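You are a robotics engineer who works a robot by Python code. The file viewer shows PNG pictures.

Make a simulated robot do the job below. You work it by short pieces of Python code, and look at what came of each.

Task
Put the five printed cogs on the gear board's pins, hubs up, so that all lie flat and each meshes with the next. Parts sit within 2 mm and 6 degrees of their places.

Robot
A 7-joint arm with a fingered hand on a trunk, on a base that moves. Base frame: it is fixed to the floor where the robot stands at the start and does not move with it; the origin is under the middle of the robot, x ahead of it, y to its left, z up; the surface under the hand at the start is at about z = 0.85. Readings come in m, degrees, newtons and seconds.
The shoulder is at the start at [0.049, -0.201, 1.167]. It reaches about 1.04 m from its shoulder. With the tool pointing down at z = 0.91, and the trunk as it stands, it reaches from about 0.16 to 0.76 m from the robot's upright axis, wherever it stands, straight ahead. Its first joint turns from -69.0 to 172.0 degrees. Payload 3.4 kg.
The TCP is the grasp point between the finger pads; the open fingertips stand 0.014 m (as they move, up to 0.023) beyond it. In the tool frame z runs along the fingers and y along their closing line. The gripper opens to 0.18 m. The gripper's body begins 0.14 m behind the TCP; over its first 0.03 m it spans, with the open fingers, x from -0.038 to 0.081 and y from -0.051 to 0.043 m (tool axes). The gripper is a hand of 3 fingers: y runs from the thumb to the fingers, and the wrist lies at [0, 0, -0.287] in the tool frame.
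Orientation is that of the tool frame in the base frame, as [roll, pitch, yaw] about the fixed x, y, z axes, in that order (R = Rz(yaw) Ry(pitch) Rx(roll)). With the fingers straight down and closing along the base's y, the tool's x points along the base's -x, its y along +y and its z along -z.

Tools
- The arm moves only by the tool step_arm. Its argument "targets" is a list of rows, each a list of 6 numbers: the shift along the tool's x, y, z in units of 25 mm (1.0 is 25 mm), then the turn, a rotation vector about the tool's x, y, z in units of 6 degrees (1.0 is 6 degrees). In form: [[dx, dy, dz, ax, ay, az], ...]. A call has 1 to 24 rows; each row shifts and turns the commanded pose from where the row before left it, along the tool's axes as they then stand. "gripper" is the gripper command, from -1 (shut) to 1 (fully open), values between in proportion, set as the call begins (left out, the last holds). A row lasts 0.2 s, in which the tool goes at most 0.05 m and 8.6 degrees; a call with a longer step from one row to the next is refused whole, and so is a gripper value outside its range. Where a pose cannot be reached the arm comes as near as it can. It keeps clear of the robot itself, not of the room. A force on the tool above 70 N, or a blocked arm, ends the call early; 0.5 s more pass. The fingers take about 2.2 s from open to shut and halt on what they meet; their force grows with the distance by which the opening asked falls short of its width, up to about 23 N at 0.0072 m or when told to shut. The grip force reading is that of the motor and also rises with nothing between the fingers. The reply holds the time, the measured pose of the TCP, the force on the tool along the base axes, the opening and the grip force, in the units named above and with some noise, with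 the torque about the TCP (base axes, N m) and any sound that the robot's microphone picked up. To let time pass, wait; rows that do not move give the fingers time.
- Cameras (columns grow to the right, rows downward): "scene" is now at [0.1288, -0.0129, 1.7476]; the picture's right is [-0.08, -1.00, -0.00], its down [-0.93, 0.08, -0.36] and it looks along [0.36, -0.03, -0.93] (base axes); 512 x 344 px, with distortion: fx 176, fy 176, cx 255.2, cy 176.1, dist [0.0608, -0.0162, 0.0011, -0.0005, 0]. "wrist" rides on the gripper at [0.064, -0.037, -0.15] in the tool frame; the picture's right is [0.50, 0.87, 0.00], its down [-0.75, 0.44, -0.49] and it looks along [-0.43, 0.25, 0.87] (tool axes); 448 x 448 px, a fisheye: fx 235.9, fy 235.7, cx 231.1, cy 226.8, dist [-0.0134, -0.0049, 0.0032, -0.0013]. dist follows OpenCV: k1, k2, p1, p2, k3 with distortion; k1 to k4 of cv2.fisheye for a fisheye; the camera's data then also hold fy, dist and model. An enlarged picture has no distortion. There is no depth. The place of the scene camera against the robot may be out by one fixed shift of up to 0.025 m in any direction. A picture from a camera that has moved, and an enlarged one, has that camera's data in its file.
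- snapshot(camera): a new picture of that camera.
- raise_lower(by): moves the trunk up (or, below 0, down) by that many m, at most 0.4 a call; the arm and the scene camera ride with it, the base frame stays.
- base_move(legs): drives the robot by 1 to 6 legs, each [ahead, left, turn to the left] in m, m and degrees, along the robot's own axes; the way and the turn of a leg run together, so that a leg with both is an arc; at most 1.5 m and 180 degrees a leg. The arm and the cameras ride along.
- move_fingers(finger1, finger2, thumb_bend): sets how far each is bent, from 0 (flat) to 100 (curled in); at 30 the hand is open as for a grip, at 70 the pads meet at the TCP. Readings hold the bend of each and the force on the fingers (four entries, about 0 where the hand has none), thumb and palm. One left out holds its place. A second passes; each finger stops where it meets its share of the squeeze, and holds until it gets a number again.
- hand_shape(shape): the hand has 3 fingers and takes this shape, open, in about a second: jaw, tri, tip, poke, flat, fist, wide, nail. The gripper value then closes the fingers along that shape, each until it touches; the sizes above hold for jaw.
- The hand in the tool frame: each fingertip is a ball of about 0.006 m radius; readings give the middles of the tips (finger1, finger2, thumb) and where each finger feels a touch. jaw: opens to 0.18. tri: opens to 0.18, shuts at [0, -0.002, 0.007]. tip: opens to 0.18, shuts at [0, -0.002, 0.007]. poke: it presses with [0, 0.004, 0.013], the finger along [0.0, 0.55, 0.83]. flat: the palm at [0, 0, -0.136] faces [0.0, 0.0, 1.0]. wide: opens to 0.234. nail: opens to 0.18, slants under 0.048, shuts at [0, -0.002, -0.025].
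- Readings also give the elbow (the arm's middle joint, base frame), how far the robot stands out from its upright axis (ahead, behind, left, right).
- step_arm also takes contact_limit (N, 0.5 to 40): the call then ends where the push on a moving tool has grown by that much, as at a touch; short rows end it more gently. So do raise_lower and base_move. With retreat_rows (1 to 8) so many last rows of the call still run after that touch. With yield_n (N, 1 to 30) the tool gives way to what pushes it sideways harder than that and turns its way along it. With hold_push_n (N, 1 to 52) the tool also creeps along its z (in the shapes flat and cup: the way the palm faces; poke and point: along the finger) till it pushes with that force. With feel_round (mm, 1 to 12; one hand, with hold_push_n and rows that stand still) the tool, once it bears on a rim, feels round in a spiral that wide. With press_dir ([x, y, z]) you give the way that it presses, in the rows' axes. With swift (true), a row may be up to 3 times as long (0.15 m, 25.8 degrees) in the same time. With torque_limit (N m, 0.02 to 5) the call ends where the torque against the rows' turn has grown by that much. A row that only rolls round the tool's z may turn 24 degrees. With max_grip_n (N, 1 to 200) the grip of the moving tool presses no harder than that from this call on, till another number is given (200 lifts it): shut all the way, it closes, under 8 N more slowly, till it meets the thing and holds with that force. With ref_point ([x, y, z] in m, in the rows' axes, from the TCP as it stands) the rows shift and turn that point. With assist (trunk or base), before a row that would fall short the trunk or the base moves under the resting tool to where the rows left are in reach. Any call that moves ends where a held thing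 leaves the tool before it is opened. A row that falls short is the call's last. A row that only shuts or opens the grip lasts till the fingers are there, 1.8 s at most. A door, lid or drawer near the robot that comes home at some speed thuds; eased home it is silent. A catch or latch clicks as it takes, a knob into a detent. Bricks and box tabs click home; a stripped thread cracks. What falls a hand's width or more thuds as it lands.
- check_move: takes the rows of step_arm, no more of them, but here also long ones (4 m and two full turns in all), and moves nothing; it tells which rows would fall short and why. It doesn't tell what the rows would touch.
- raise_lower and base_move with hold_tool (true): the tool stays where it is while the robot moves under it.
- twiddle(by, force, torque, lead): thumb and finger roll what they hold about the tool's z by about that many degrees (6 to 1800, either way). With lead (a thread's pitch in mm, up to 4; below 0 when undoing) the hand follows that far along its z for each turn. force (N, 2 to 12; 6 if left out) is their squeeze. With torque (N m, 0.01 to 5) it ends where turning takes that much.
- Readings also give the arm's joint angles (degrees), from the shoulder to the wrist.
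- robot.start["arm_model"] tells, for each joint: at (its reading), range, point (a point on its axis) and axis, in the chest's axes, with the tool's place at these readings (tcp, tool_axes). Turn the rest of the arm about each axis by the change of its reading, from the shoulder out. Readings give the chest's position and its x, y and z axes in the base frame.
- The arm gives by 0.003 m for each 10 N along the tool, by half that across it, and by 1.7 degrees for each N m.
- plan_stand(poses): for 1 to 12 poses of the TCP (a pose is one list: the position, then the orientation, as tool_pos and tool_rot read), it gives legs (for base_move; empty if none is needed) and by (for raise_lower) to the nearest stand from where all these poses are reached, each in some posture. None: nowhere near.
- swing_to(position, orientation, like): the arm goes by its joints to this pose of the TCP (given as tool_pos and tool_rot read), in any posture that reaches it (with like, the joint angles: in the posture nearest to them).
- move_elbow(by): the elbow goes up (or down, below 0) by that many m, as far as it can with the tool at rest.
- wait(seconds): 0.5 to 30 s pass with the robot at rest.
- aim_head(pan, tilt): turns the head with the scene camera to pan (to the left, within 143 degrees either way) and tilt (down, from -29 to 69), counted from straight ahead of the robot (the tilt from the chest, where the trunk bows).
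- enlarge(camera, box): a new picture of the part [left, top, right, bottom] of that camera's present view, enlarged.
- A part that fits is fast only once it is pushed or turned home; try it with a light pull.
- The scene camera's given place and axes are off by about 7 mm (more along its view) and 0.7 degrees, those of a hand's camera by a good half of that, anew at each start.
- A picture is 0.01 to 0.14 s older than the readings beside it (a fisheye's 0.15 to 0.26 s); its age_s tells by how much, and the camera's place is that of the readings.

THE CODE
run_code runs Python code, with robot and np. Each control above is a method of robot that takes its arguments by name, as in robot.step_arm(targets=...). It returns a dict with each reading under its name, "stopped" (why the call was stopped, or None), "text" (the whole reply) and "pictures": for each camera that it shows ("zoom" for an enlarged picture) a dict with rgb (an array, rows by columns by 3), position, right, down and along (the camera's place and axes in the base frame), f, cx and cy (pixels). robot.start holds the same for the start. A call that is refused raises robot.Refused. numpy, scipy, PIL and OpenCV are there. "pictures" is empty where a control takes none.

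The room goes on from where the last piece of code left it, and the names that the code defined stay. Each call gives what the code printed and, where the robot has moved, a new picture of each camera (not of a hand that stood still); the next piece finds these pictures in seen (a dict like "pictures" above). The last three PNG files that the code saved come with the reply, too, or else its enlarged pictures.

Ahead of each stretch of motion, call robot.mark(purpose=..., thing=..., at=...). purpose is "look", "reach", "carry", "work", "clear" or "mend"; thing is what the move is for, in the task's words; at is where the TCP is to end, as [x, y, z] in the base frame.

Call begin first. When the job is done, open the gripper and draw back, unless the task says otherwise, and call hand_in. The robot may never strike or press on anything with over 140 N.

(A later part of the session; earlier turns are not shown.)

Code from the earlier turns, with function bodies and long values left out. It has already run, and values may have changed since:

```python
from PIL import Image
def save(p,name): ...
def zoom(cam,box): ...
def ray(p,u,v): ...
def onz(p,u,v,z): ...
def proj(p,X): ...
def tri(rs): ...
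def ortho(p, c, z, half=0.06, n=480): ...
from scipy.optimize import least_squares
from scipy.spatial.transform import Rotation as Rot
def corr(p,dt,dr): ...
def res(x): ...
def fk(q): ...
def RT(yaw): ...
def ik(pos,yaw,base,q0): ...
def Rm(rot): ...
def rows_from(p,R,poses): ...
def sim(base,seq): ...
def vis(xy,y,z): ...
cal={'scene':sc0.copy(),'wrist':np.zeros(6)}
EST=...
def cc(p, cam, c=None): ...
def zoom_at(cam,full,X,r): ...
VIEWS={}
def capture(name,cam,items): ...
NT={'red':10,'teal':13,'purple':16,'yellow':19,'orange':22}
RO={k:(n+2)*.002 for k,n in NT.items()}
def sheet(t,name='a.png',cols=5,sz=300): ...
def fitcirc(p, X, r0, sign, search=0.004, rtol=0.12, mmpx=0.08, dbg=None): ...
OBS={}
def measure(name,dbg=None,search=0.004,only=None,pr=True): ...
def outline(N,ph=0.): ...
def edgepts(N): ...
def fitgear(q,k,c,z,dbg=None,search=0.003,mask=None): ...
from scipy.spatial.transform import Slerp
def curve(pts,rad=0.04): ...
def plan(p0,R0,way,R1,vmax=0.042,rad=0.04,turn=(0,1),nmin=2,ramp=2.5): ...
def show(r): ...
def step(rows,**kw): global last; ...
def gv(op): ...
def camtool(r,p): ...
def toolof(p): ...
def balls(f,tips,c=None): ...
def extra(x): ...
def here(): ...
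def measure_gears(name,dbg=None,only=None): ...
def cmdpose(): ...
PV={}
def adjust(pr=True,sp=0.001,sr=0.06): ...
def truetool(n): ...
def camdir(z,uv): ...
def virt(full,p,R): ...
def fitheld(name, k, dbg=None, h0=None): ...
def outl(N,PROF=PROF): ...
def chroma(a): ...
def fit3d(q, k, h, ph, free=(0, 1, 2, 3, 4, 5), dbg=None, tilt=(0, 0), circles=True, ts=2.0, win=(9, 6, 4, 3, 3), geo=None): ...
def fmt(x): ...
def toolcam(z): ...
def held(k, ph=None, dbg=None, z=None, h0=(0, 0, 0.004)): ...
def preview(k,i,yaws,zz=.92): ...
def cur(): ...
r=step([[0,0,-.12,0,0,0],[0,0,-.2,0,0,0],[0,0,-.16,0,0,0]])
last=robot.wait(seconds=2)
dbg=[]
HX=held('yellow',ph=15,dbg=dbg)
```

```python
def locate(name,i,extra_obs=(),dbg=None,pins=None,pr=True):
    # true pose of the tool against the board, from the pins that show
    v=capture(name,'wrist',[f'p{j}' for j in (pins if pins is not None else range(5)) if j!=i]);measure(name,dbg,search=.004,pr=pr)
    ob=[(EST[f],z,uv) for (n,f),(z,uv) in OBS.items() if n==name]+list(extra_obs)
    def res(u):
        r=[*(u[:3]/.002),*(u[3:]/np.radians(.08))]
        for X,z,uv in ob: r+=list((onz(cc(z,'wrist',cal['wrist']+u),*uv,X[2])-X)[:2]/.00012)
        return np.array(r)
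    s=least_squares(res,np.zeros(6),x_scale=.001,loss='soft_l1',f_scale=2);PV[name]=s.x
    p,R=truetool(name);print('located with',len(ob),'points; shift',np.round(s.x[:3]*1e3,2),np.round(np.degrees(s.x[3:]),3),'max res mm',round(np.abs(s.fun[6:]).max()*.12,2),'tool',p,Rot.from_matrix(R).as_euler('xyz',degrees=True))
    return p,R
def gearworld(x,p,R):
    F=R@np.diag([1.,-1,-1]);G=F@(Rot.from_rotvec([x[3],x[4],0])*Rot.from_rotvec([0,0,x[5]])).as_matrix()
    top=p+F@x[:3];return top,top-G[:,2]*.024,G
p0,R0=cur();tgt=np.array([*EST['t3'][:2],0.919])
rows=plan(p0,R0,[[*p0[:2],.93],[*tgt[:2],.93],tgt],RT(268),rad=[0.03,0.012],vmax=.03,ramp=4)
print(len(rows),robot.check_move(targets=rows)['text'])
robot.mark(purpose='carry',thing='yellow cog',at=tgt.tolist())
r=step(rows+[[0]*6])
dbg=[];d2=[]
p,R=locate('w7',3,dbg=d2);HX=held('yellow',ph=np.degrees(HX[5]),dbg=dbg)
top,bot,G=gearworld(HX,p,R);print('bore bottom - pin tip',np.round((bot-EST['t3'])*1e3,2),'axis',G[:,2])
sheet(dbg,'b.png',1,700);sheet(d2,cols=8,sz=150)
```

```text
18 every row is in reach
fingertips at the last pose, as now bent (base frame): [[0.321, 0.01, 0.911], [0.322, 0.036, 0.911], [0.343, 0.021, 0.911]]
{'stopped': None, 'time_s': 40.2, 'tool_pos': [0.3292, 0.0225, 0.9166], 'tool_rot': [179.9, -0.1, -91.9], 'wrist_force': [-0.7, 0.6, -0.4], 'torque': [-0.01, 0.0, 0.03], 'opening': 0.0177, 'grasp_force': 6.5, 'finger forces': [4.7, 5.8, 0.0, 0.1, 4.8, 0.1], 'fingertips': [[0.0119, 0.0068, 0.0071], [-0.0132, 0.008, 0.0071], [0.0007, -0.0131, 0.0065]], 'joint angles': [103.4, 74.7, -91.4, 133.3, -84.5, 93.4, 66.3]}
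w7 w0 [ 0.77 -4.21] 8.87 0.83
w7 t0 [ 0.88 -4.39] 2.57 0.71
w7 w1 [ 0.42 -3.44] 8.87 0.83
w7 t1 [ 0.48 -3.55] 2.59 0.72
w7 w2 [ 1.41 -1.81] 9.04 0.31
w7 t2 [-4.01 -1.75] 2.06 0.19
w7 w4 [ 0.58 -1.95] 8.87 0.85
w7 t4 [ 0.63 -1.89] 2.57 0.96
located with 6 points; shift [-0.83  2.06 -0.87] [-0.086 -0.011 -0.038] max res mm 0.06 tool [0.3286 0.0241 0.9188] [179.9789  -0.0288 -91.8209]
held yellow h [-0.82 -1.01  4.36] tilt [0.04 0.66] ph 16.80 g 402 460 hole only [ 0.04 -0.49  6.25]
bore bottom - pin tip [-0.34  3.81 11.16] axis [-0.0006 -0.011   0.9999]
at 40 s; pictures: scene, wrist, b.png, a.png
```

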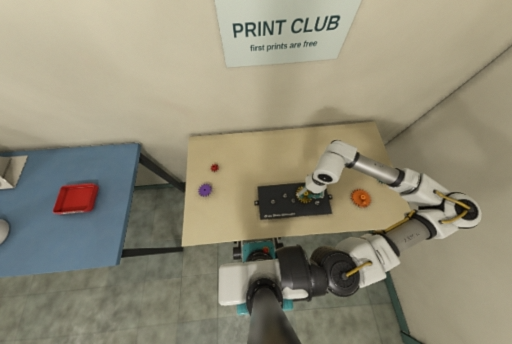

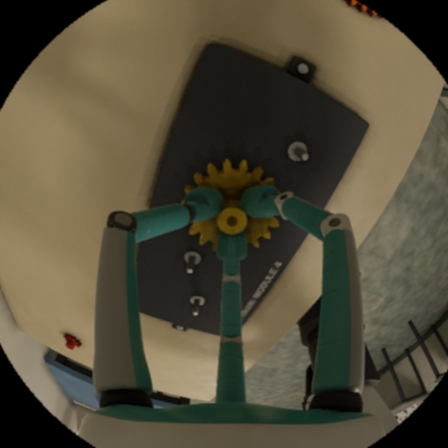

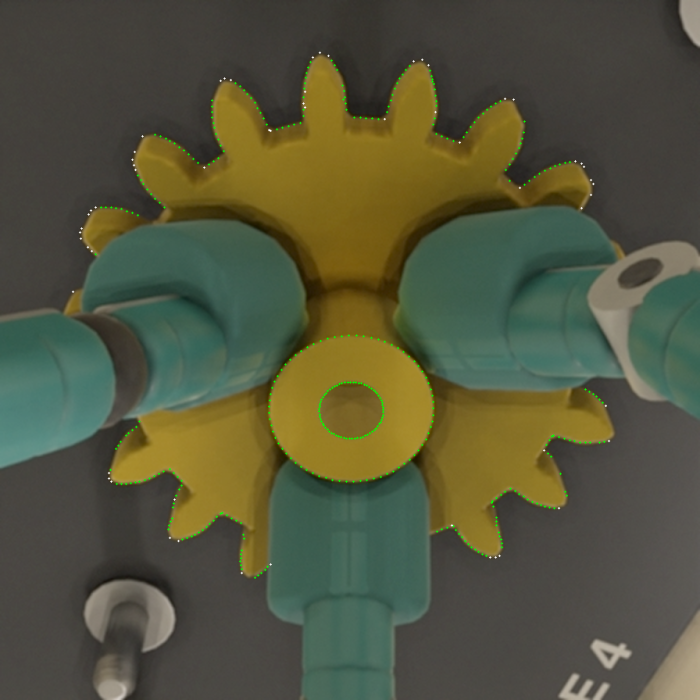

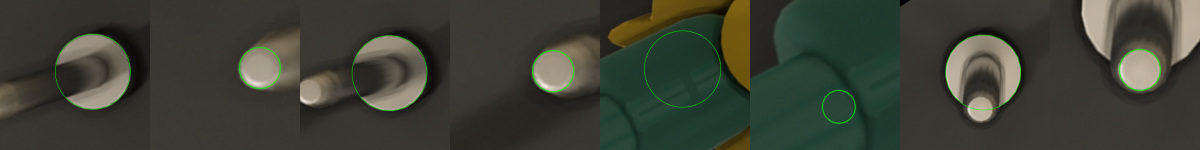

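```python
def nudge(d,n=2,dyaw=0,R=None,level=None,still=1,**kw):
    R=Rm(last['tool_rot']) if R is None else R
    a=np.array([0,0,np.radians(dyaw)])+(0 if level is None else level)
    R1=Rot.from_rotvec(a).as_matrix()@R;sl=Slerp([0,1],Rot.from_matrix([R,R1]))
    return step(rows_from(np.zeros(3),R,[(np.array(d)*(j+1)/n,sl((j+1)/n).as_matrix()) for j in range(n)])+[[0]*6]*still,**kw)
def align(name,k,i,pins=None,ex=None):
    global HX,top,bot,G,p,R
    dbg=[];d2=[]
    p,R=locate(name,i,dbg=d2,pins=pins,pr=False,extra_obs=ex(dbg) if ex else ());HX=held(k,ph=np.degrees(HX[5]),dbg=dbg)
    top,bot,G=gearworld(HX,p,R);e=bot-EST[f't{i}']
    print('bore bottom - pin tip',np.round(e*1e3,2),'top',np.round((top-EST[f't{i}'])*1e3,2),'axis',G[:,2],'phase',round(np.degrees(np.arctan2(G[1,0],G[0,0]))%(360/NT[k]),2))
    sheet(dbg,'b.png',len(dbg),600);return e
e=bot-EST['t3']
robot.mark(purpose='carry',thing='yellow cog',at=[0.328,0.021,0.889])
nudge([-e[0],-e[1],-(e[2]-.003)],3)
e=align('w8','yellow',3,pins=(0,1,4))
```

```text
{'stopped': None, 'time_s': 41.1, 'tool_pos': [0.3303, 0.0191, 0.9109], 'tool_rot': [179.9, -0.1, -91.9], 'wrist_force': [-0.7, -0.3, 0.3], 'torque': [0.01, 0.01, 0.0], 'opening': 0.0187, 'grasp_force': 6.2, 'finger forces': [4.5, 6.0, 0.0, 0.0, 5.1, 0.1], 'fingertips': [[0.0117, 0.007, 0.0051], [-0.0144, 0.0079, 0.0071], [0.0007, -0.0131, 0.0065]], 'joint angles': [102.6, 75.4, -91.8, 133.1, -85.4, 92.8, 65.5]}
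located with 6 points; shift [-0.66  1.    0.27] [-0.061 -0.016 -0.033] max res mm 0.06 tool [0.3299 0.0204 0.9118] [179.9302  -0.1403 -91.8597]
held yellow h [-1.26 -0.61  4.53] tilt [-0.94 -0.98] ph 15.79 g 382 442 hole only [-0.62 -0.23  5.94]
bore bottom - pin tip [ 0.94 -0.14  4.33] top [ 1.38  0.31 28.32] axis [0.0183 0.019  0.9997] phase 18.68
at 41 s; pictures: scene, wrist, b.png
```

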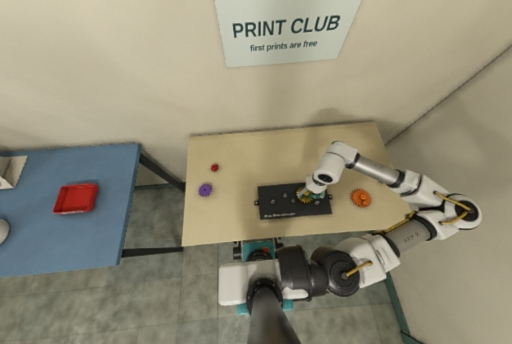

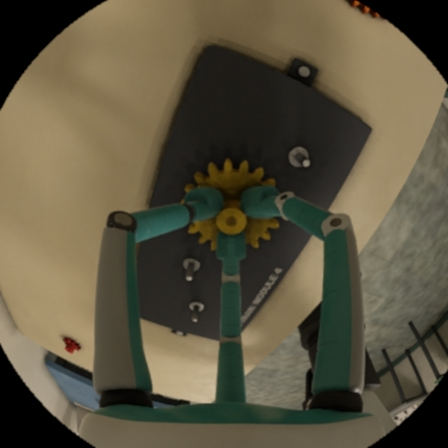

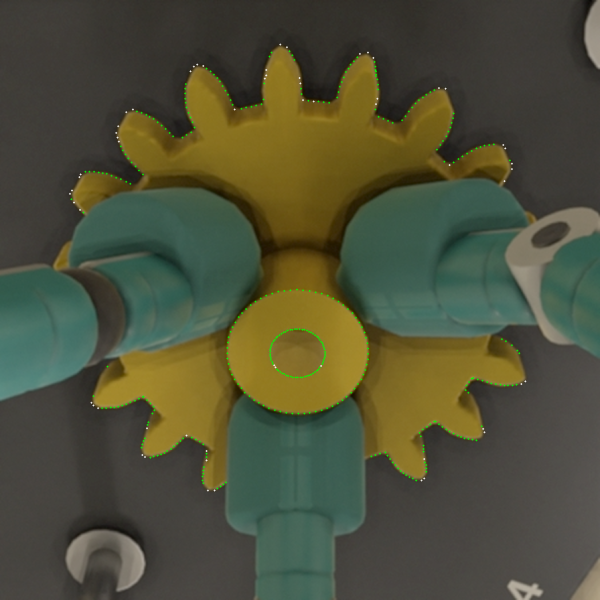

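```python
def insert(e,depth=None,lim=4,pre=.002,**kw):
    R=Rm(last['tool_rot']);depth=e[2]+.0224+.0015 if depth is None else depth
    poses=[(np.array([-e[0],-e[1],-pre]),R)];n=int(np.ceil((depth-pre)/.003))
    poses+=[(np.array([-e[0],-e[1],-pre-(depth-pre)*(j+1)/n]),R) for j in range(n)]
    return step(rows_from(np.zeros(3),R,poses),contact_limit=lim,**kw)
r=insert(np.array([1.1e-3,0,e[2]]),pre=.001)
e=align('w9','yellow',3,pins=(0,1,4))
```

```text
{'stopped': "stopped in row 11: the force on the tool changed by as much as was asked; the commanded pose now lies on the row's line, as far along as the tool got", 'time_s': 43.9, 'tool_pos': [0.3294, 0.019, 0.8857], 'tool_rot': [179.9, -0.1, -91.9], 'wrist_force': [0.8, 0.9, 1.1], 'torque': [-0.03, -0.03, 0.01], 'opening': 0.018, 'grasp_force': 6.3, 'finger forces': [4.9, 6.2, 0.0, 0.0, 5.5, 0.0], 'fingertips': [[0.0126, 0.0075, 0.0067], [-0.0144, 0.0079, 0.0071], [0.0007, -0.0131, 0.0065]], 'joint angles': [99.8, 75.8, -92.9, 133.6, -88.6, 90.5, 65.4]}
located with 6 points; shift [-0.75  0.46  1.  ] [ 0.002 -0.029  0.008] max res mm 0.06 tool [0.3289 0.0193 0.8874] [179.8968  -0.1204 -91.8583]
held yellow h [-0.99 -0.79  4.7 ] tilt [-0.13  0.21] ph 16.30 g 342 383 hole only [-0.65 -0.59  5.41]
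bore bottom - pin tip [  0.06  -1.01 -19.97] top [ 0.15 -1.05  4.03] axis [ 0.0039 -0.0017  1.    ] phase 0.23
at 44 s; pictures: scene, wrist, b.png
```

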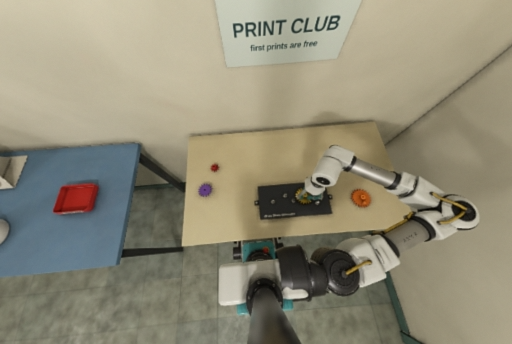

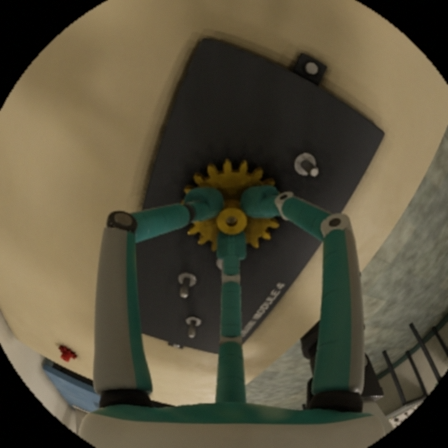

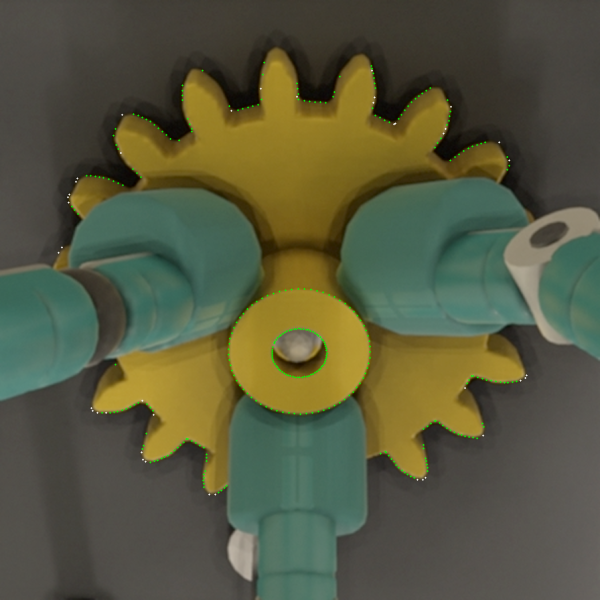

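```python
PIN={'orange':0,'teal':1,'red':2,'yellow':3,'purple':4}
def meshphase(kA,phA,kB):
    d=EST[f't{PIN[kB]}']-EST[f't{PIN[kA]}'];th=np.degrees(np.arctan2(d[1],d[0]));a=(phA-th)*NT[kA]/360
    return (th+180-(a+.5)*360/NT[kB])%(360/NT[kB])
def wrap(a,k): P_=360/NT[k];return (a+P_/2)%P_-P_/2
want=meshphase('yellow',0.2,'red');dy=wrap(want-35.0,'red');print(want,dy)
ypick=268-dy
p0,R0=cur()
robot.mark(purpose='clear',thing='yellow cog',at=[*p0[:2],.93])
tgt=np.array([*EST['red'][:2],0.876])
rows=plan(p0,R0,[[*p0[:2],.95],[*tgt[:2],.95],tgt],RT(ypick),rad=[0.04,0.045],turn=(.1,.8),ramp=3.5)
print(len(rows),robot.check_move(targets=rows)['text'])
r=step([[0]*6],gripper=gv(0.046))
robot.mark(purpose='reach',thing='red cog',at=tgt.tolist())
r=step(rows+[[0]*6]);print(tgt,here()[0])
dbg=[];HX=held('red',ph=(35-ypick)%36,dbg=dbg,h0=(0,0,0));sheet(dbg,'b.png',1,700)
z=zoom('scene',[255,175,335,225]);Image.fromarray(z['rgb']).resize((1024,692),Image.BICUBIC).save('a.png')
```

```text
23.317727739350232 -11.682272260649768
18 every row is in reach
fingertips at the last pose, as now bent (base frame): [[0.476, 0.476, 0.871], [0.471, 0.501, 0.871], [0.494, 0.491, 0.871]]
{'stopped': None, 'time_s': 45.8, 'tool_pos': [0.3287, 0.0178, 0.8863], 'tool_rot': [179.9, -0.1, -91.9], 'wrist_force': [0.6, 0.2, 0.2], 'torque': [0.0, -0.03, 0.02], 'opening': 0.0401, 'grasp_force': 0.0, 'finger forces': [0.1, 0.5, 0.1, 0.0, 0.6, 0.0], 'fingertips': [[0.0206, 0.0122, 0.0062], [-0.0208, 0.012, 0.0066], [-0.0004, -0.0257, 0.0074]], 'joint angles': [99.8, 75.9, -92.9, 133.6, -88.6, 90.5, 65.3]}
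{'stopped': None, 'time_s': 50.2, 'tool_pos': [0.4816, 0.4905, 0.8774], 'tool_rot': [180.0, 0.5, -80.3], 'wrist_force': [-0.9, 0.1, 0.4], 'torque': [0.0, -0.01, 0.02], 'opening': 0.0467, 'grasp_force': 0.0, 'finger forces': [0.0, 0.0, 0.0, 0.0, 0.0, 0.1], 'fingertips': [[0.0247, 0.0149, 0.0074], [-0.0258, 0.0152, 0.0074], [0.0, -0.0294, 0.0076]], 'joint angles': [97.8, -4.0, -94.2, 64.3, -86.0, 86.7, 64.0]}
[0.4823 0.4892 0.876 ] [0.4812 0.4894 0.8784]
held red h [ 1.79  1.28 -0.4 ] tilt [ 0.02 -0.77] ph 6.88 g 292 352 hole only [2.44 1.66 1.12]
at 50 s; pictures: scene, wrist, b.png, a.png
```

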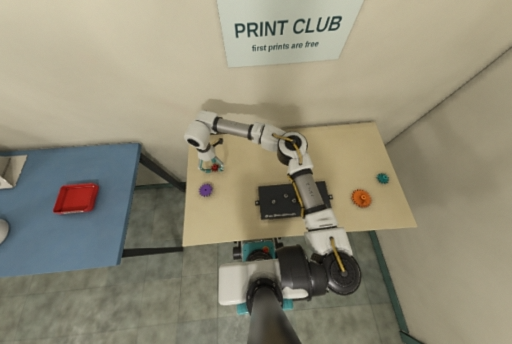

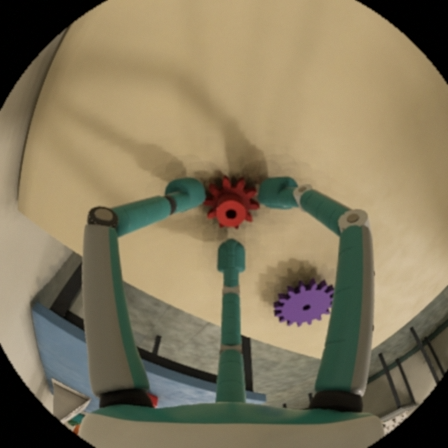

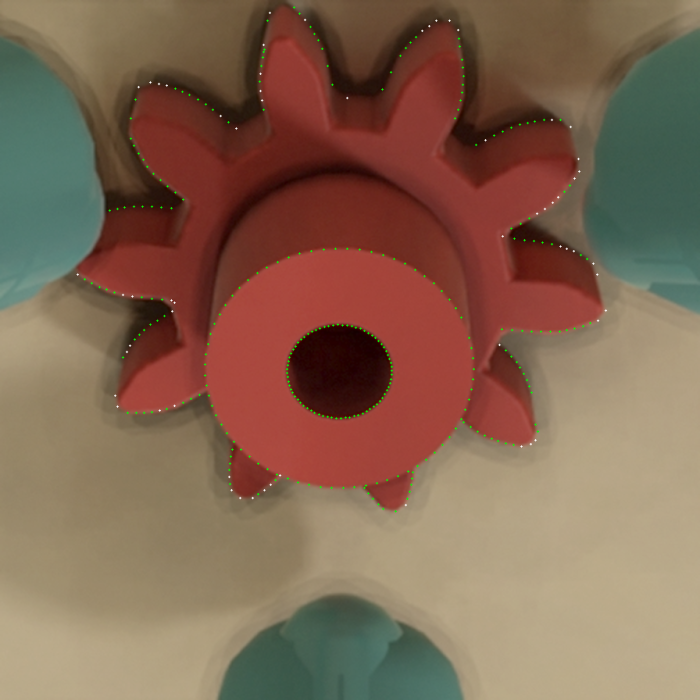

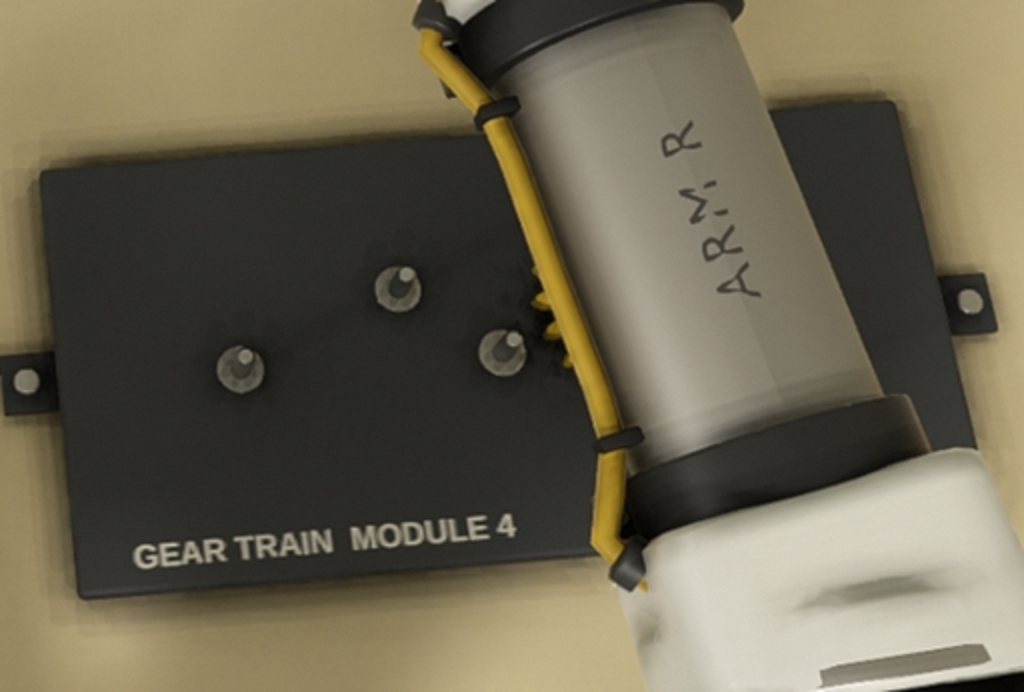

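```python
VIEWS['w10']={'cam':'wrist','full':robot.snapshot(camera='wrist')['pictures']['wrist'],'z':{'pflip':zoom('wrist',[265,265,345,340])}}
robot.mark(purpose='reach',thing='red cog',at=tgt.tolist())
r=step([[.0014/.025,-.001/.025,.0005/.025,0,0,0]]+[[0]*6]*5,gripper=-1,max_grip_n=6);print(r.get('touch'))
dbg=[];HX=held('red',ph=np.degrees(HX[5]),dbg=dbg);sheet(dbg,'b.png',1,700)
```

```text
{'stopped': None, 'time_s': 51.9, 'tool_pos': [0.4815, 0.4893, 0.8766], 'tool_rot': [180.0, 0.5, -80.3], 'wrist_force': [-0.3, 0.3, 0.3], 'torque': [0.02, -0.04, -0.03], 'opening': 0.0166, 'grasp_force': 6.0, 'finger forces': [5.2, 4.9, 0.0, 0.1, 5.6, 0.0], 'fingertips': [[0.0131, 0.0075, 0.0071], [-0.0127, 0.0077, 0.0071], [0.0005, -0.0129, 0.0066]], 'joint angles': [97.8, -3.8, -94.2, 64.3, -86.0, 86.7, 63.9]}
[[0.0104, 0.0046, 0.0065], [-0.0088, 0.0058, 0.0069], [-0.0002, -0.0085, 0.0071]]
held red h [ 0.37 -0.63  0.39] tilt [-0.45 -0.43] ph 8.43 g 193 229 hole only [ 1.1  -0.2   2.03]
at 52 s; pictures: scene, wrist, b.png
```

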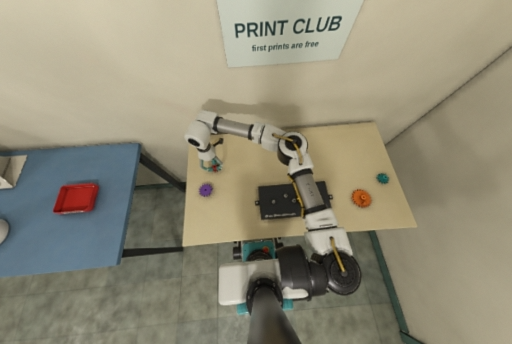

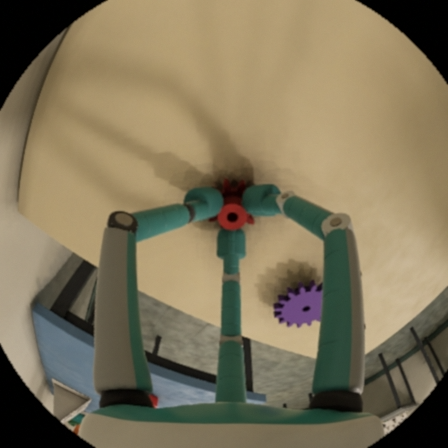

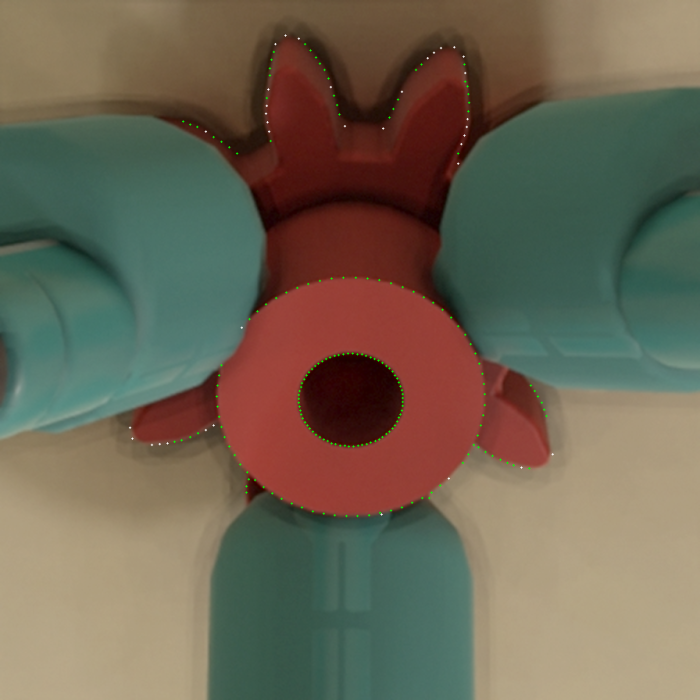

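```python
def seated(name,k,ph,dbg=None,free=(0,1,2,3,4,5),z0=.0018,cam='wrist'):
    X=EST[f't{PIN[k]}']+[0,0,z0];z=zoom_at(cam,VIEWS[name]['full'],X-[0,0,.012],RO[k]+.01);VIEWS[name]['z']['on_'+k]=z
    q=cc(z,cam,cal[cam]+PV.get(name,np.zeros(6)))
    x,a,b=fit3d(q,k,X,ph,free=free,dbg=dbg);print('on pin',k,'off',np.round((x[:3]-EST[f't{PIN[k]}'])*1e3,2),'tilt',np.round(np.degrees(x[3:5]),2),'phase',round(np.degrees(x[5]),2),a,b);return x
def carry(k,yaw,zh=.918,zc=.934):
    p0,R0=cur();tgt=np.array([*EST[f't{PIN[k]}'][:2],zh])
    rows=plan(p0,R0,[[*p0[:2],zc],[*tgt[:2],zc],tgt],RT(yaw),rad=[0.03,0.014],vmax=.034,ramp=4,turn=(.08,.9))
    c=robot.check_move(targets=rows)['text'];print(len(rows),c[:60]);assert c.startswith('every row')
    robot.mark(purpose='carry',thing=k+' cog',at=[*tgt[:2],.889])
    return step(rows+[[0]*6]*(len(rows)<24))
r=carry('red',267)
e=align('w11','red',2,pins=(0,1,4))
dbg=[];xy=seated('w11','yellow',0.2,dbg);sheet(dbg,'a.png',1,700)
print('want',meshphase('yellow',np.degrees(xy[5]),'red'))
```

```text
19 every row is in reach
fingertips at the last pose, as now be
{'stopped': None, 'time_s': 56.2, 'tool_pos': [0.3053, 0.0736, 0.9217], 'tool_rot': [-179.9, -0.2, -92.9], 'wrist_force': [-0.3, -0.6, 0.6], 'torque': [-0.04, -0.01, 0.03], 'opening': 0.0167, 'grasp_force': 5.4, 'finger forces': [5.3, 4.9, 0.0, 0.1, 5.8, 0.1], 'fingertips': [[0.0131, 0.0075, 0.0071], [-0.0127, 0.0077, 0.0071], [0.0005, -0.0129, 0.0066]], 'joint angles': [103.1, 65.3, -90.4, 136.8, -83.3, 92.6, 80.1]}
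located with 5 points; shift [-0.87  1.67 -2.12] [-0.043  0.002 -0.067] max res mm 0.05 tool [0.3057 0.0744 0.9231] [-179.9808   -0.1654  -92.8358]
held red h [ 0.38 -0.61  0.74] tilt [ 0.13 -0.98] ph 8.44 g 192 236 hole only [ 1.   -0.24  2.15]
bore bottom - pin tip [ 0.67 -1.36 11.76] top [ 0.63 -0.88 35.75] axis [-0.0016  0.0201  0.9998] phase 23.6
on pin yellow off [ 0.04 -0.55  4.98] tilt [0.   0.18] phase 0.35 629 746
want 23.033068086192543
at 56 s; pictures: scene, wrist, b.png, a.png
```

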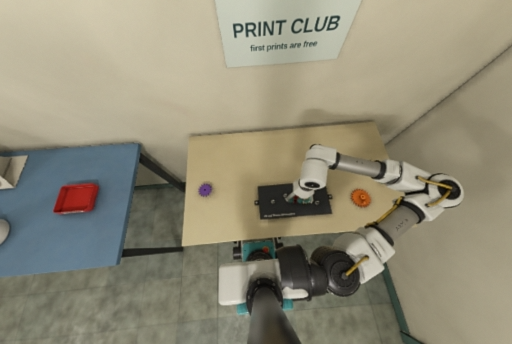

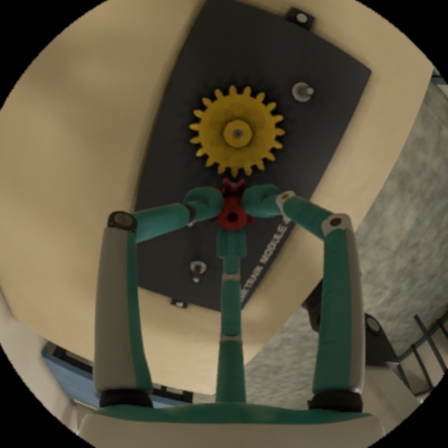

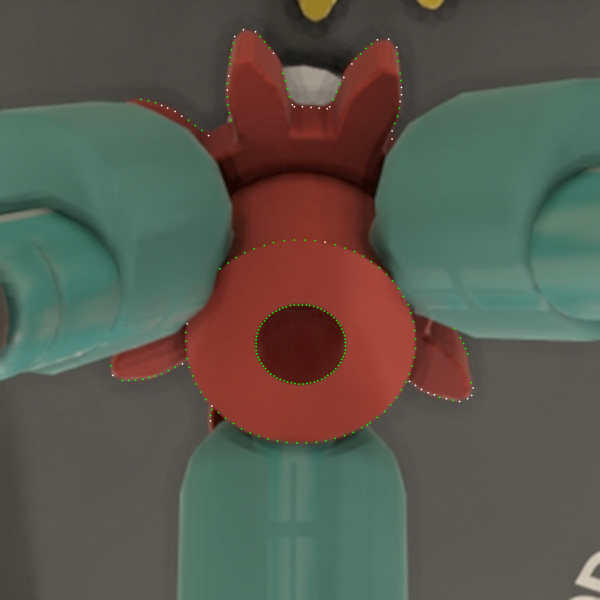

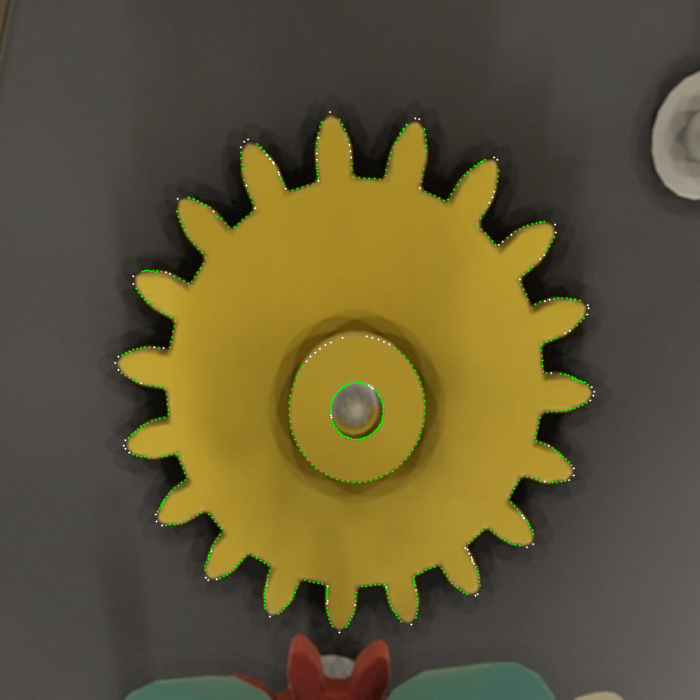

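```python
nudge([-.0005,.0011,-.0085],3,dyaw=-0.6)
e=align('w12','red',2,pins=(0,1,4))
xy=seated('w12','yellow',0.3)
```

```text
{'stopped': None, 'time_s': 57.1, 'tool_pos': [0.3055, 0.0748, 0.9118], 'tool_rot': [179.9, -0.1, -93.4], 'wrist_force': [0.6, -0.6, 0.5], 'torque': [0.02, -0.01, 0.0], 'opening': 0.0169, 'grasp_force': 5.8, 'finger forces': [5.2, 5.3, 0.0, 0.0, 5.9, 0.0], 'fingertips': [[0.0131, 0.0075, 0.0071], [-0.0129, 0.0077, 0.0064], [0.0005, -0.0129, 0.0066]], 'joint angles': [102.0, 65.1, -90.9, 137.0, -84.6, 91.8, 81.1]}
located with 5 points; shift [-0.37  1.55 -2.62] [-0.01   0.001 -0.06 ] max res mm 0.05 tool [0.3048 0.0755 0.9139] [179.8765  -0.2156 -93.352 ]
held red h [ 0.39 -0.6   0.76] tilt [ 0.04 -0.98] ph 8.42 g 188 229 hole only [ 1.1  -0.18  2.37]
bore bottom - pin tip [-0.39 -0.23  2.61] top [-0.32  0.27 26.6 ] axis [0.0026 0.0208 0.9998] phase 23.07
on pin yellow off [-0.01 -0.53  4.75] tilt [-0.06  0.22] phase 0.35 620 741
at 57 s; pictures: scene, wrist, b.png
```

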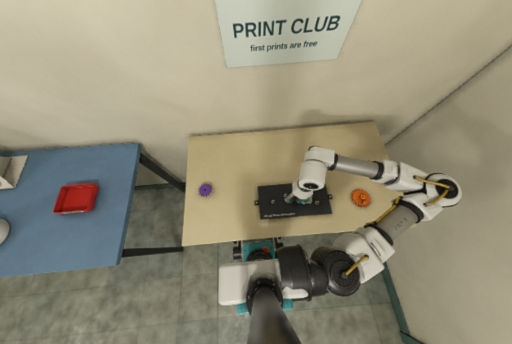

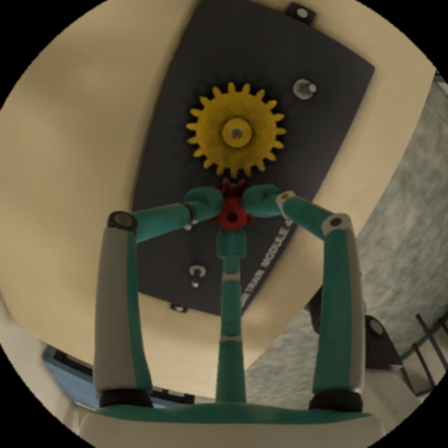

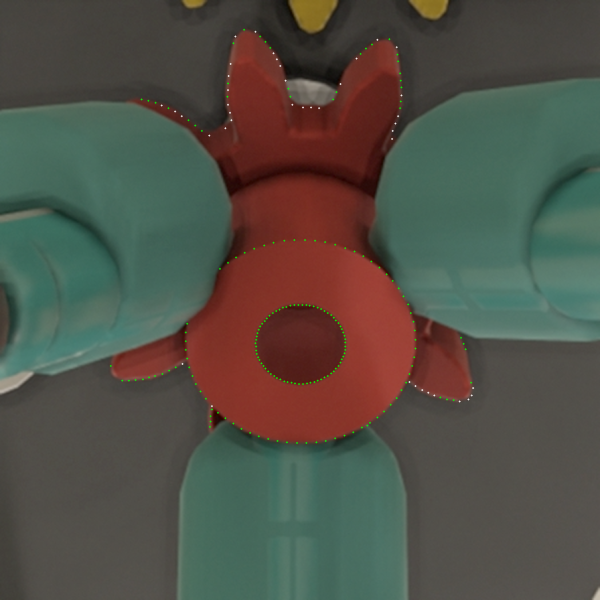

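```python
r=insert(np.array([-.0004,0,e[2]]),pre=.001)
e=align('w13','red',2,pins=(0,1,4))
xy=seated('w13','yellow',0.3)
z=zoom('wrist',[185,140,280,235]);Image.fromarray(z['rgb']).resize((896,896),Image.BICUBIC).save('a.png')
```

```text
{'stopped': "stopped in row 10: the force on the tool changed by as much as was asked; the commanded pose now lies on the row's line, as far along as the tool got", 'time_s': 59.8, 'tool_pos': [0.3049, 0.0755, 0.8898], 'tool_rot': [179.9, -0.1, -93.4], 'wrist_force': [1.3, 0.6, -0.1], 'torque': [0.02, 0.01, 0.01], 'opening': 0.0175, 'grasp_force': 5.8, 'finger forces': [5.3, 4.9, 0.0, 0.1, 6.0, 0.0], 'fingertips': [[0.0143, 0.0069, 0.0072], [-0.0129, 0.0077, 0.0064], [-0.0004, -0.0142, 0.0071]], 'joint angles': [99.3, 65.4, -92.1, 137.3, -88.1, 90.2, 81.0]}
located with 5 points; shift [-0.08  0.66  0.62] [ 0.019  0.025 -0.07 ] max res mm 0.07 tool [0.3046 0.0751 0.89  ] [-179.9706   -0.1098  -93.3766]
held red h [ 0.8  -0.23  1.68] tilt [-0.38  0.04] ph 9.32 g 178 200 hole only [1.6  0.24 3.5 ]
bore bottom - pin tip [ -0.32  -0.62 -20.33] top [-0.17 -0.6   3.67] axis [0.0061 0.0009 1.    ] phase 23.94
on pin yellow off [-0.11 -0.59  4.19] tilt [-0.04 -0.02] phase 0.28 623 732
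at 60 s; pictures: scene, wrist, b.png, a.png
```

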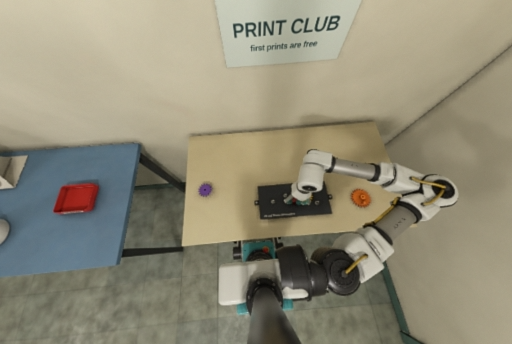

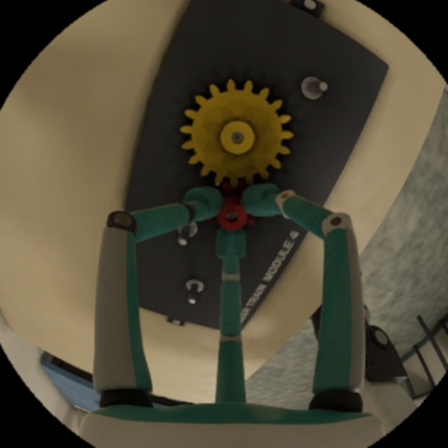

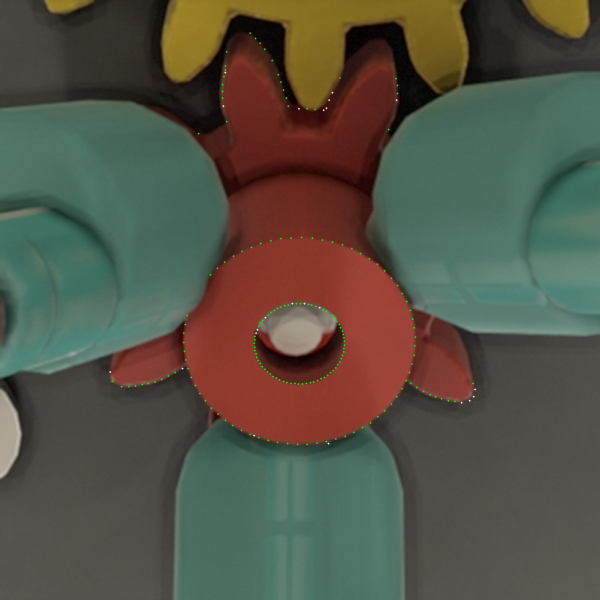

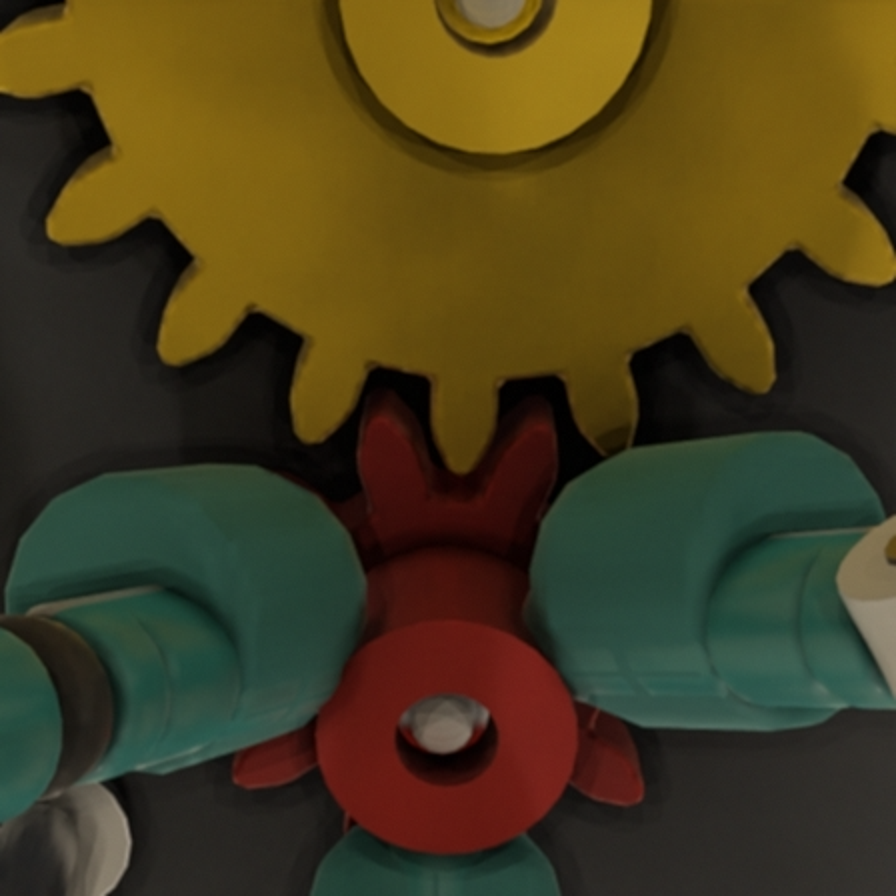

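```python
def release_and_reach(kold,k,ypick,xy,z=0.8755,op=0.046):
    p0,R0=cur();tgt=np.array([*xy,z])
    rows=plan(p0,R0,[[*p0[:2],.95],[*tgt[:2],.95],tgt],RT(ypick),rad=[0.035,0.045],turn=(.1,.8),ramp=3.5)
    c=robot.check_move(targets=rows)['text'];print(len(rows),c[:60]);assert c.startswith('every row')
    robot.mark(purpose='clear',thing=kold+' cog',at=[*p0[:2],.93])
    step([[0]*6],gripper=gv(op))
    robot.mark(purpose='reach',thing=k+' cog',at=tgt.tolist())
    r=step(rows+[[0]*6]*(len(rows)<24));print(tgt,here()[0]);return r
want=meshphase('red',23.9,'teal');dy=wrap(want-26.1,'teal');ypick=222-dy;print(want,dy,ypick)
r=release_and_reach('red','teal',ypick,EST['teal'][:2])
dbg=[];HX=held('teal',ph=(26.1-ypick)%(360/13),dbg=dbg,h0=(0,0,0));sheet(dbg,'b.png',1,700)
z=zoom('scene',[255,175,335,225]);Image.fromarray(z['rgb']).resize((1024,692),Image.BICUBIC).save('a.png')
```

```text
0.5558859546462571 2.148193646953949 219.85180635304604
18 every row is in reach
fingertips at the last pose, as now be
{'stopped': None, 'time_s': 61.2, 'tool_pos': [0.3048, 0.0754, 0.8897], 'tool_rot': [179.9, -0.1, -93.4], 'wrist_force': [-0.9, -0.8, -0.8], 'torque': [0.0, 0.04, 0.02], 'opening': 0.0457, 'grasp_force': 0.0, 'finger forces': [0.1, 0.0, 0.0, 0.1, 0.1, 0.0], 'fingertips': [[0.0251, 0.0144, 0.0077], [-0.025, 0.0149, 0.0065], [-0.0004, -0.0287, 0.0066]], 'joint angles': [99.3, 65.4, -92.1, 137.3, -88.1, 90.2, 81.0]}
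{'stopped': None, 'time_s': 65.3, 'tool_pos': [0.4298, -0.3864, 0.8757], 'tool_rot': [-180.0, 0.0, -140.3], 'wrist_force': [-0.2, -0.2, 0.7], 'torque': [-0.02, 0.01, -0.03], 'opening': 0.0457, 'grasp_force': 0.1, 'finger forces': [0.0, 0.0, 0.0, 0.1, 0.0, 0.0], 'fingertips': [[0.0251, 0.0144, 0.0077], [-0.025, 0.0149, 0.0065], [-0.0004, -0.0287, 0.0066]], 'joint angles': [89.9, 95.3, -84.4, 78.4, -89.9, 89.8, 39.0]}
[ 0.4321 -0.3862  0.8755] [ 0.43   -0.3873  0.8764]
held teal h [-0.86  3.57 -1.36] tilt [-0.14  0.  ] ph 0.26 g 292 381 hole only [0.02 4.03 0.63]
at 65 s; pictures: scene, wrist, b.png, a.png
```

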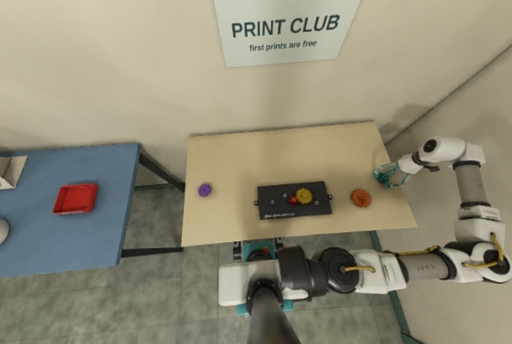

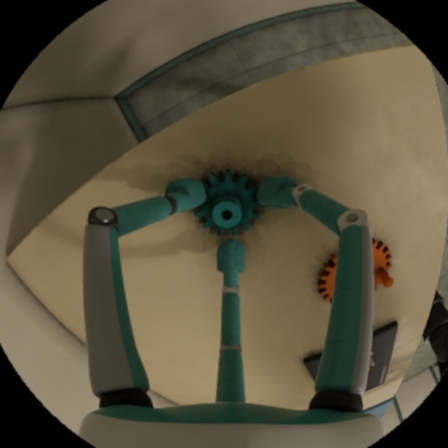

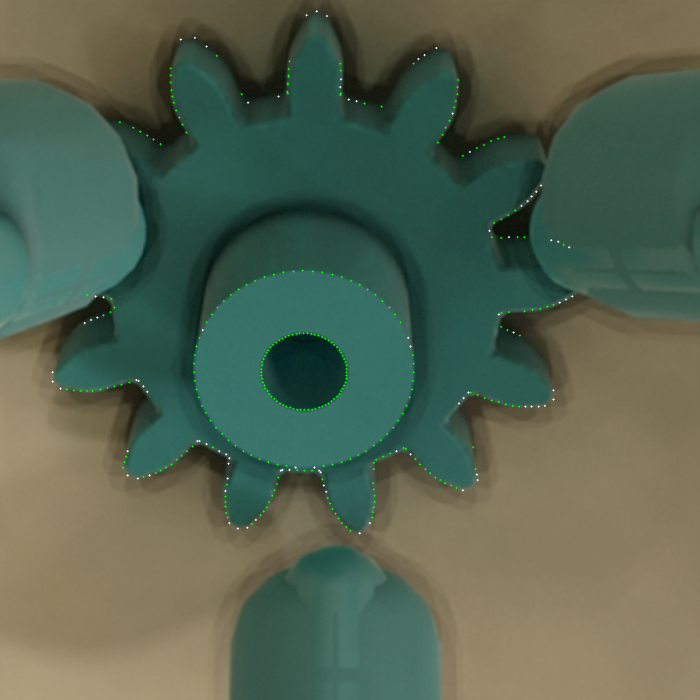

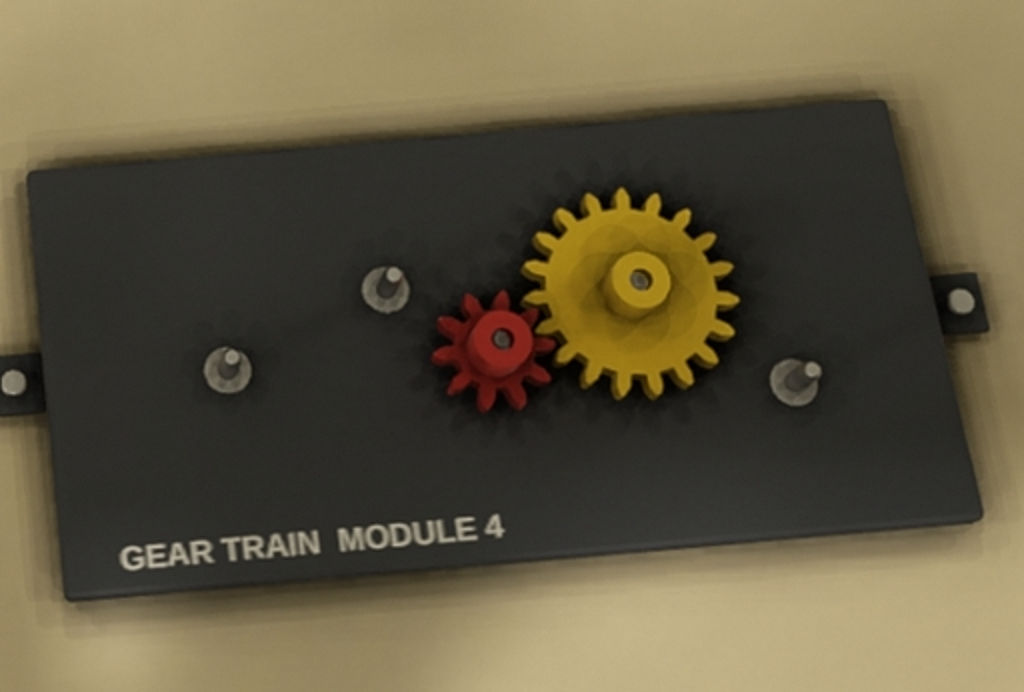

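```python
v=capture('s4','scene',['p0','p1','p4','orange']);measure('s4',pr=False)
xr=seated('s4','red',23.9,cam='scene',free=(0,1,5));xy=seated('s4','yellow',0.3,cam='scene',free=(0,1,5))
robot.mark(purpose='reach',thing='teal cog',at=[0.432,-0.387,0.875])
r=step([[-.0006/.025,-.0034/.025,.0014/.025,0,0,0]]+[[0]*6]*5,gripper=-1,max_grip_n=6);print(r.get('touch'))
dbg=[];HX=held('teal',ph=np.degrees(HX[5]),dbg=dbg);sheet(dbg,'b.png',1,700)
```

```text
on pin red off [-0.28 -0.47  1.8 ] tilt [0. 0.] phase 24.03 312 369
on pin yellow off [-0.1  -0.68  1.8 ] tilt [0. 0.] phase 0.24 444 540
{'stopped': None, 'time_s': 67.4, 'tool_pos': [0.4329, -0.3898, 0.8752], 'tool_rot': [-180.0, 0.0, -140.3], 'wrist_force': [0.8, -0.1, -0.1], 'torque': [0.01, 0.01, -0.02], 'opening': 0.0176, 'grasp_force': 5.8, 'finger forces': [5.0, 5.9, 0.0, 0.0, 5.1, 0.1], 'fingertips': [[0.0125, 0.007, 0.0068], [-0.0144, 0.0084, 0.007], [-0.0001, -0.0125, 0.0068]], 'joint angles': [89.8, 94.9, -84.4, 77.3, -89.9, 89.7, 38.5]}
[[0.0069, 0.0059, 0.007], [-0.0111, 0.0051, 0.0081], [-0.0001, -0.0082, 0.0074]]
held teal h [-1.94 -0.44  2.45] tilt [-0.34 -1.05] ph -2.97 g 214 267 hole only [-1.43 -0.13  3.56]
at 67 s; pictures: scene, wrist, b.png
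```

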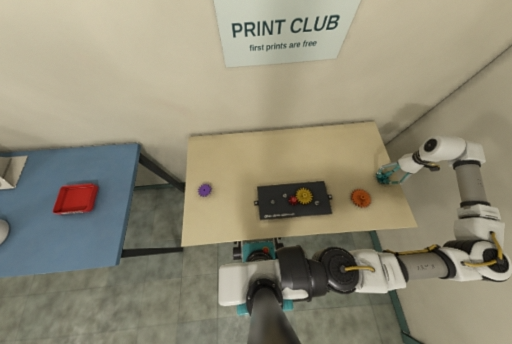

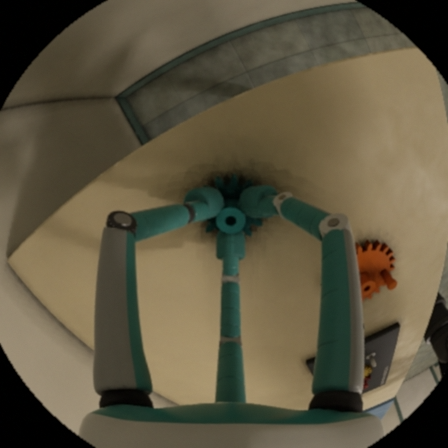

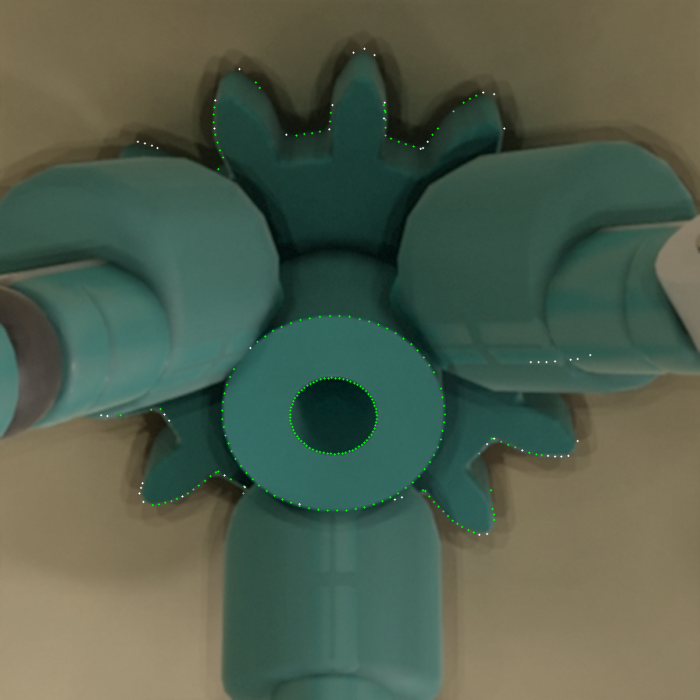

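```python
want=meshphase('red',24.0,'teal');yaw=222+wrap(want-np.degrees(HX[5])-222,'teal');print(want,yaw)
r=carry('teal',yaw,zh=.917)
e=align('w14','teal',1,pins=(0,4))
dbg=[];xr=seated('w14','red',24,dbg);xy=seated('w14','yellow',0.3,dbg);sheet(dbg,'a.png',2,600)
print('want',meshphase('red',np.degrees(xr[5]),'teal'))
```

```text
0.4789628777231911 224.9882977098217
21 every row is in reach
fingertips at the last pose, as now be
{'stopped': None, 'time_s': 72.3, 'tool_pos': [0.3296, 0.1148, 0.9182], 'tool_rot': [180.0, 0.1, -135.3], 'wrist_force': [-0.3, 0.1, 0.3], 'torque': [-0.04, 0.01, 0.02], 'opening': 0.0174, 'grasp_force': 6.0, 'finger forces': [4.8, 5.8, 0.1, 0.0, 4.4, 0.0], 'fingertips': [[0.0105, 0.0069, 0.0074], [-0.0144, 0.0084, 0.007], [-0.0001, -0.0125, 0.0068]], 'joint angles': [94.1, 56.2, -80.6, 131.6, -85.4, 96.7, 126.4]}
located with 4 points; shift [ 0.21  0.98 -0.16] [-0.008  0.014 -0.037] max res mm 0.04 tool [0.3303 0.1154 0.9187] [ 179.8733    0.1421 -135.1792]
held teal h [-2.59 -1.07  2.23] tilt [ 0.56 -2.29] ph -3.89 g 258 311 hole only [-2.74 -1.17  1.9 ]
bore bottom - pin tip [1.56 3.06 8.87] top [ 2.07  3.82 32.86] axis [0.0213 0.0318 0.9993] phase 27.08
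on pin red off [-0.32 -0.62  4.04] tilt [0.56 0.13] phase 24.41 263 354
on pin yellow off [-0.47 -0.36  4.55] tilt [0.05 0.07] phase 0.23 619 740
want 0.16277115047616064
at 72 s; pictures: scene, wrist, b.png, a.png
```

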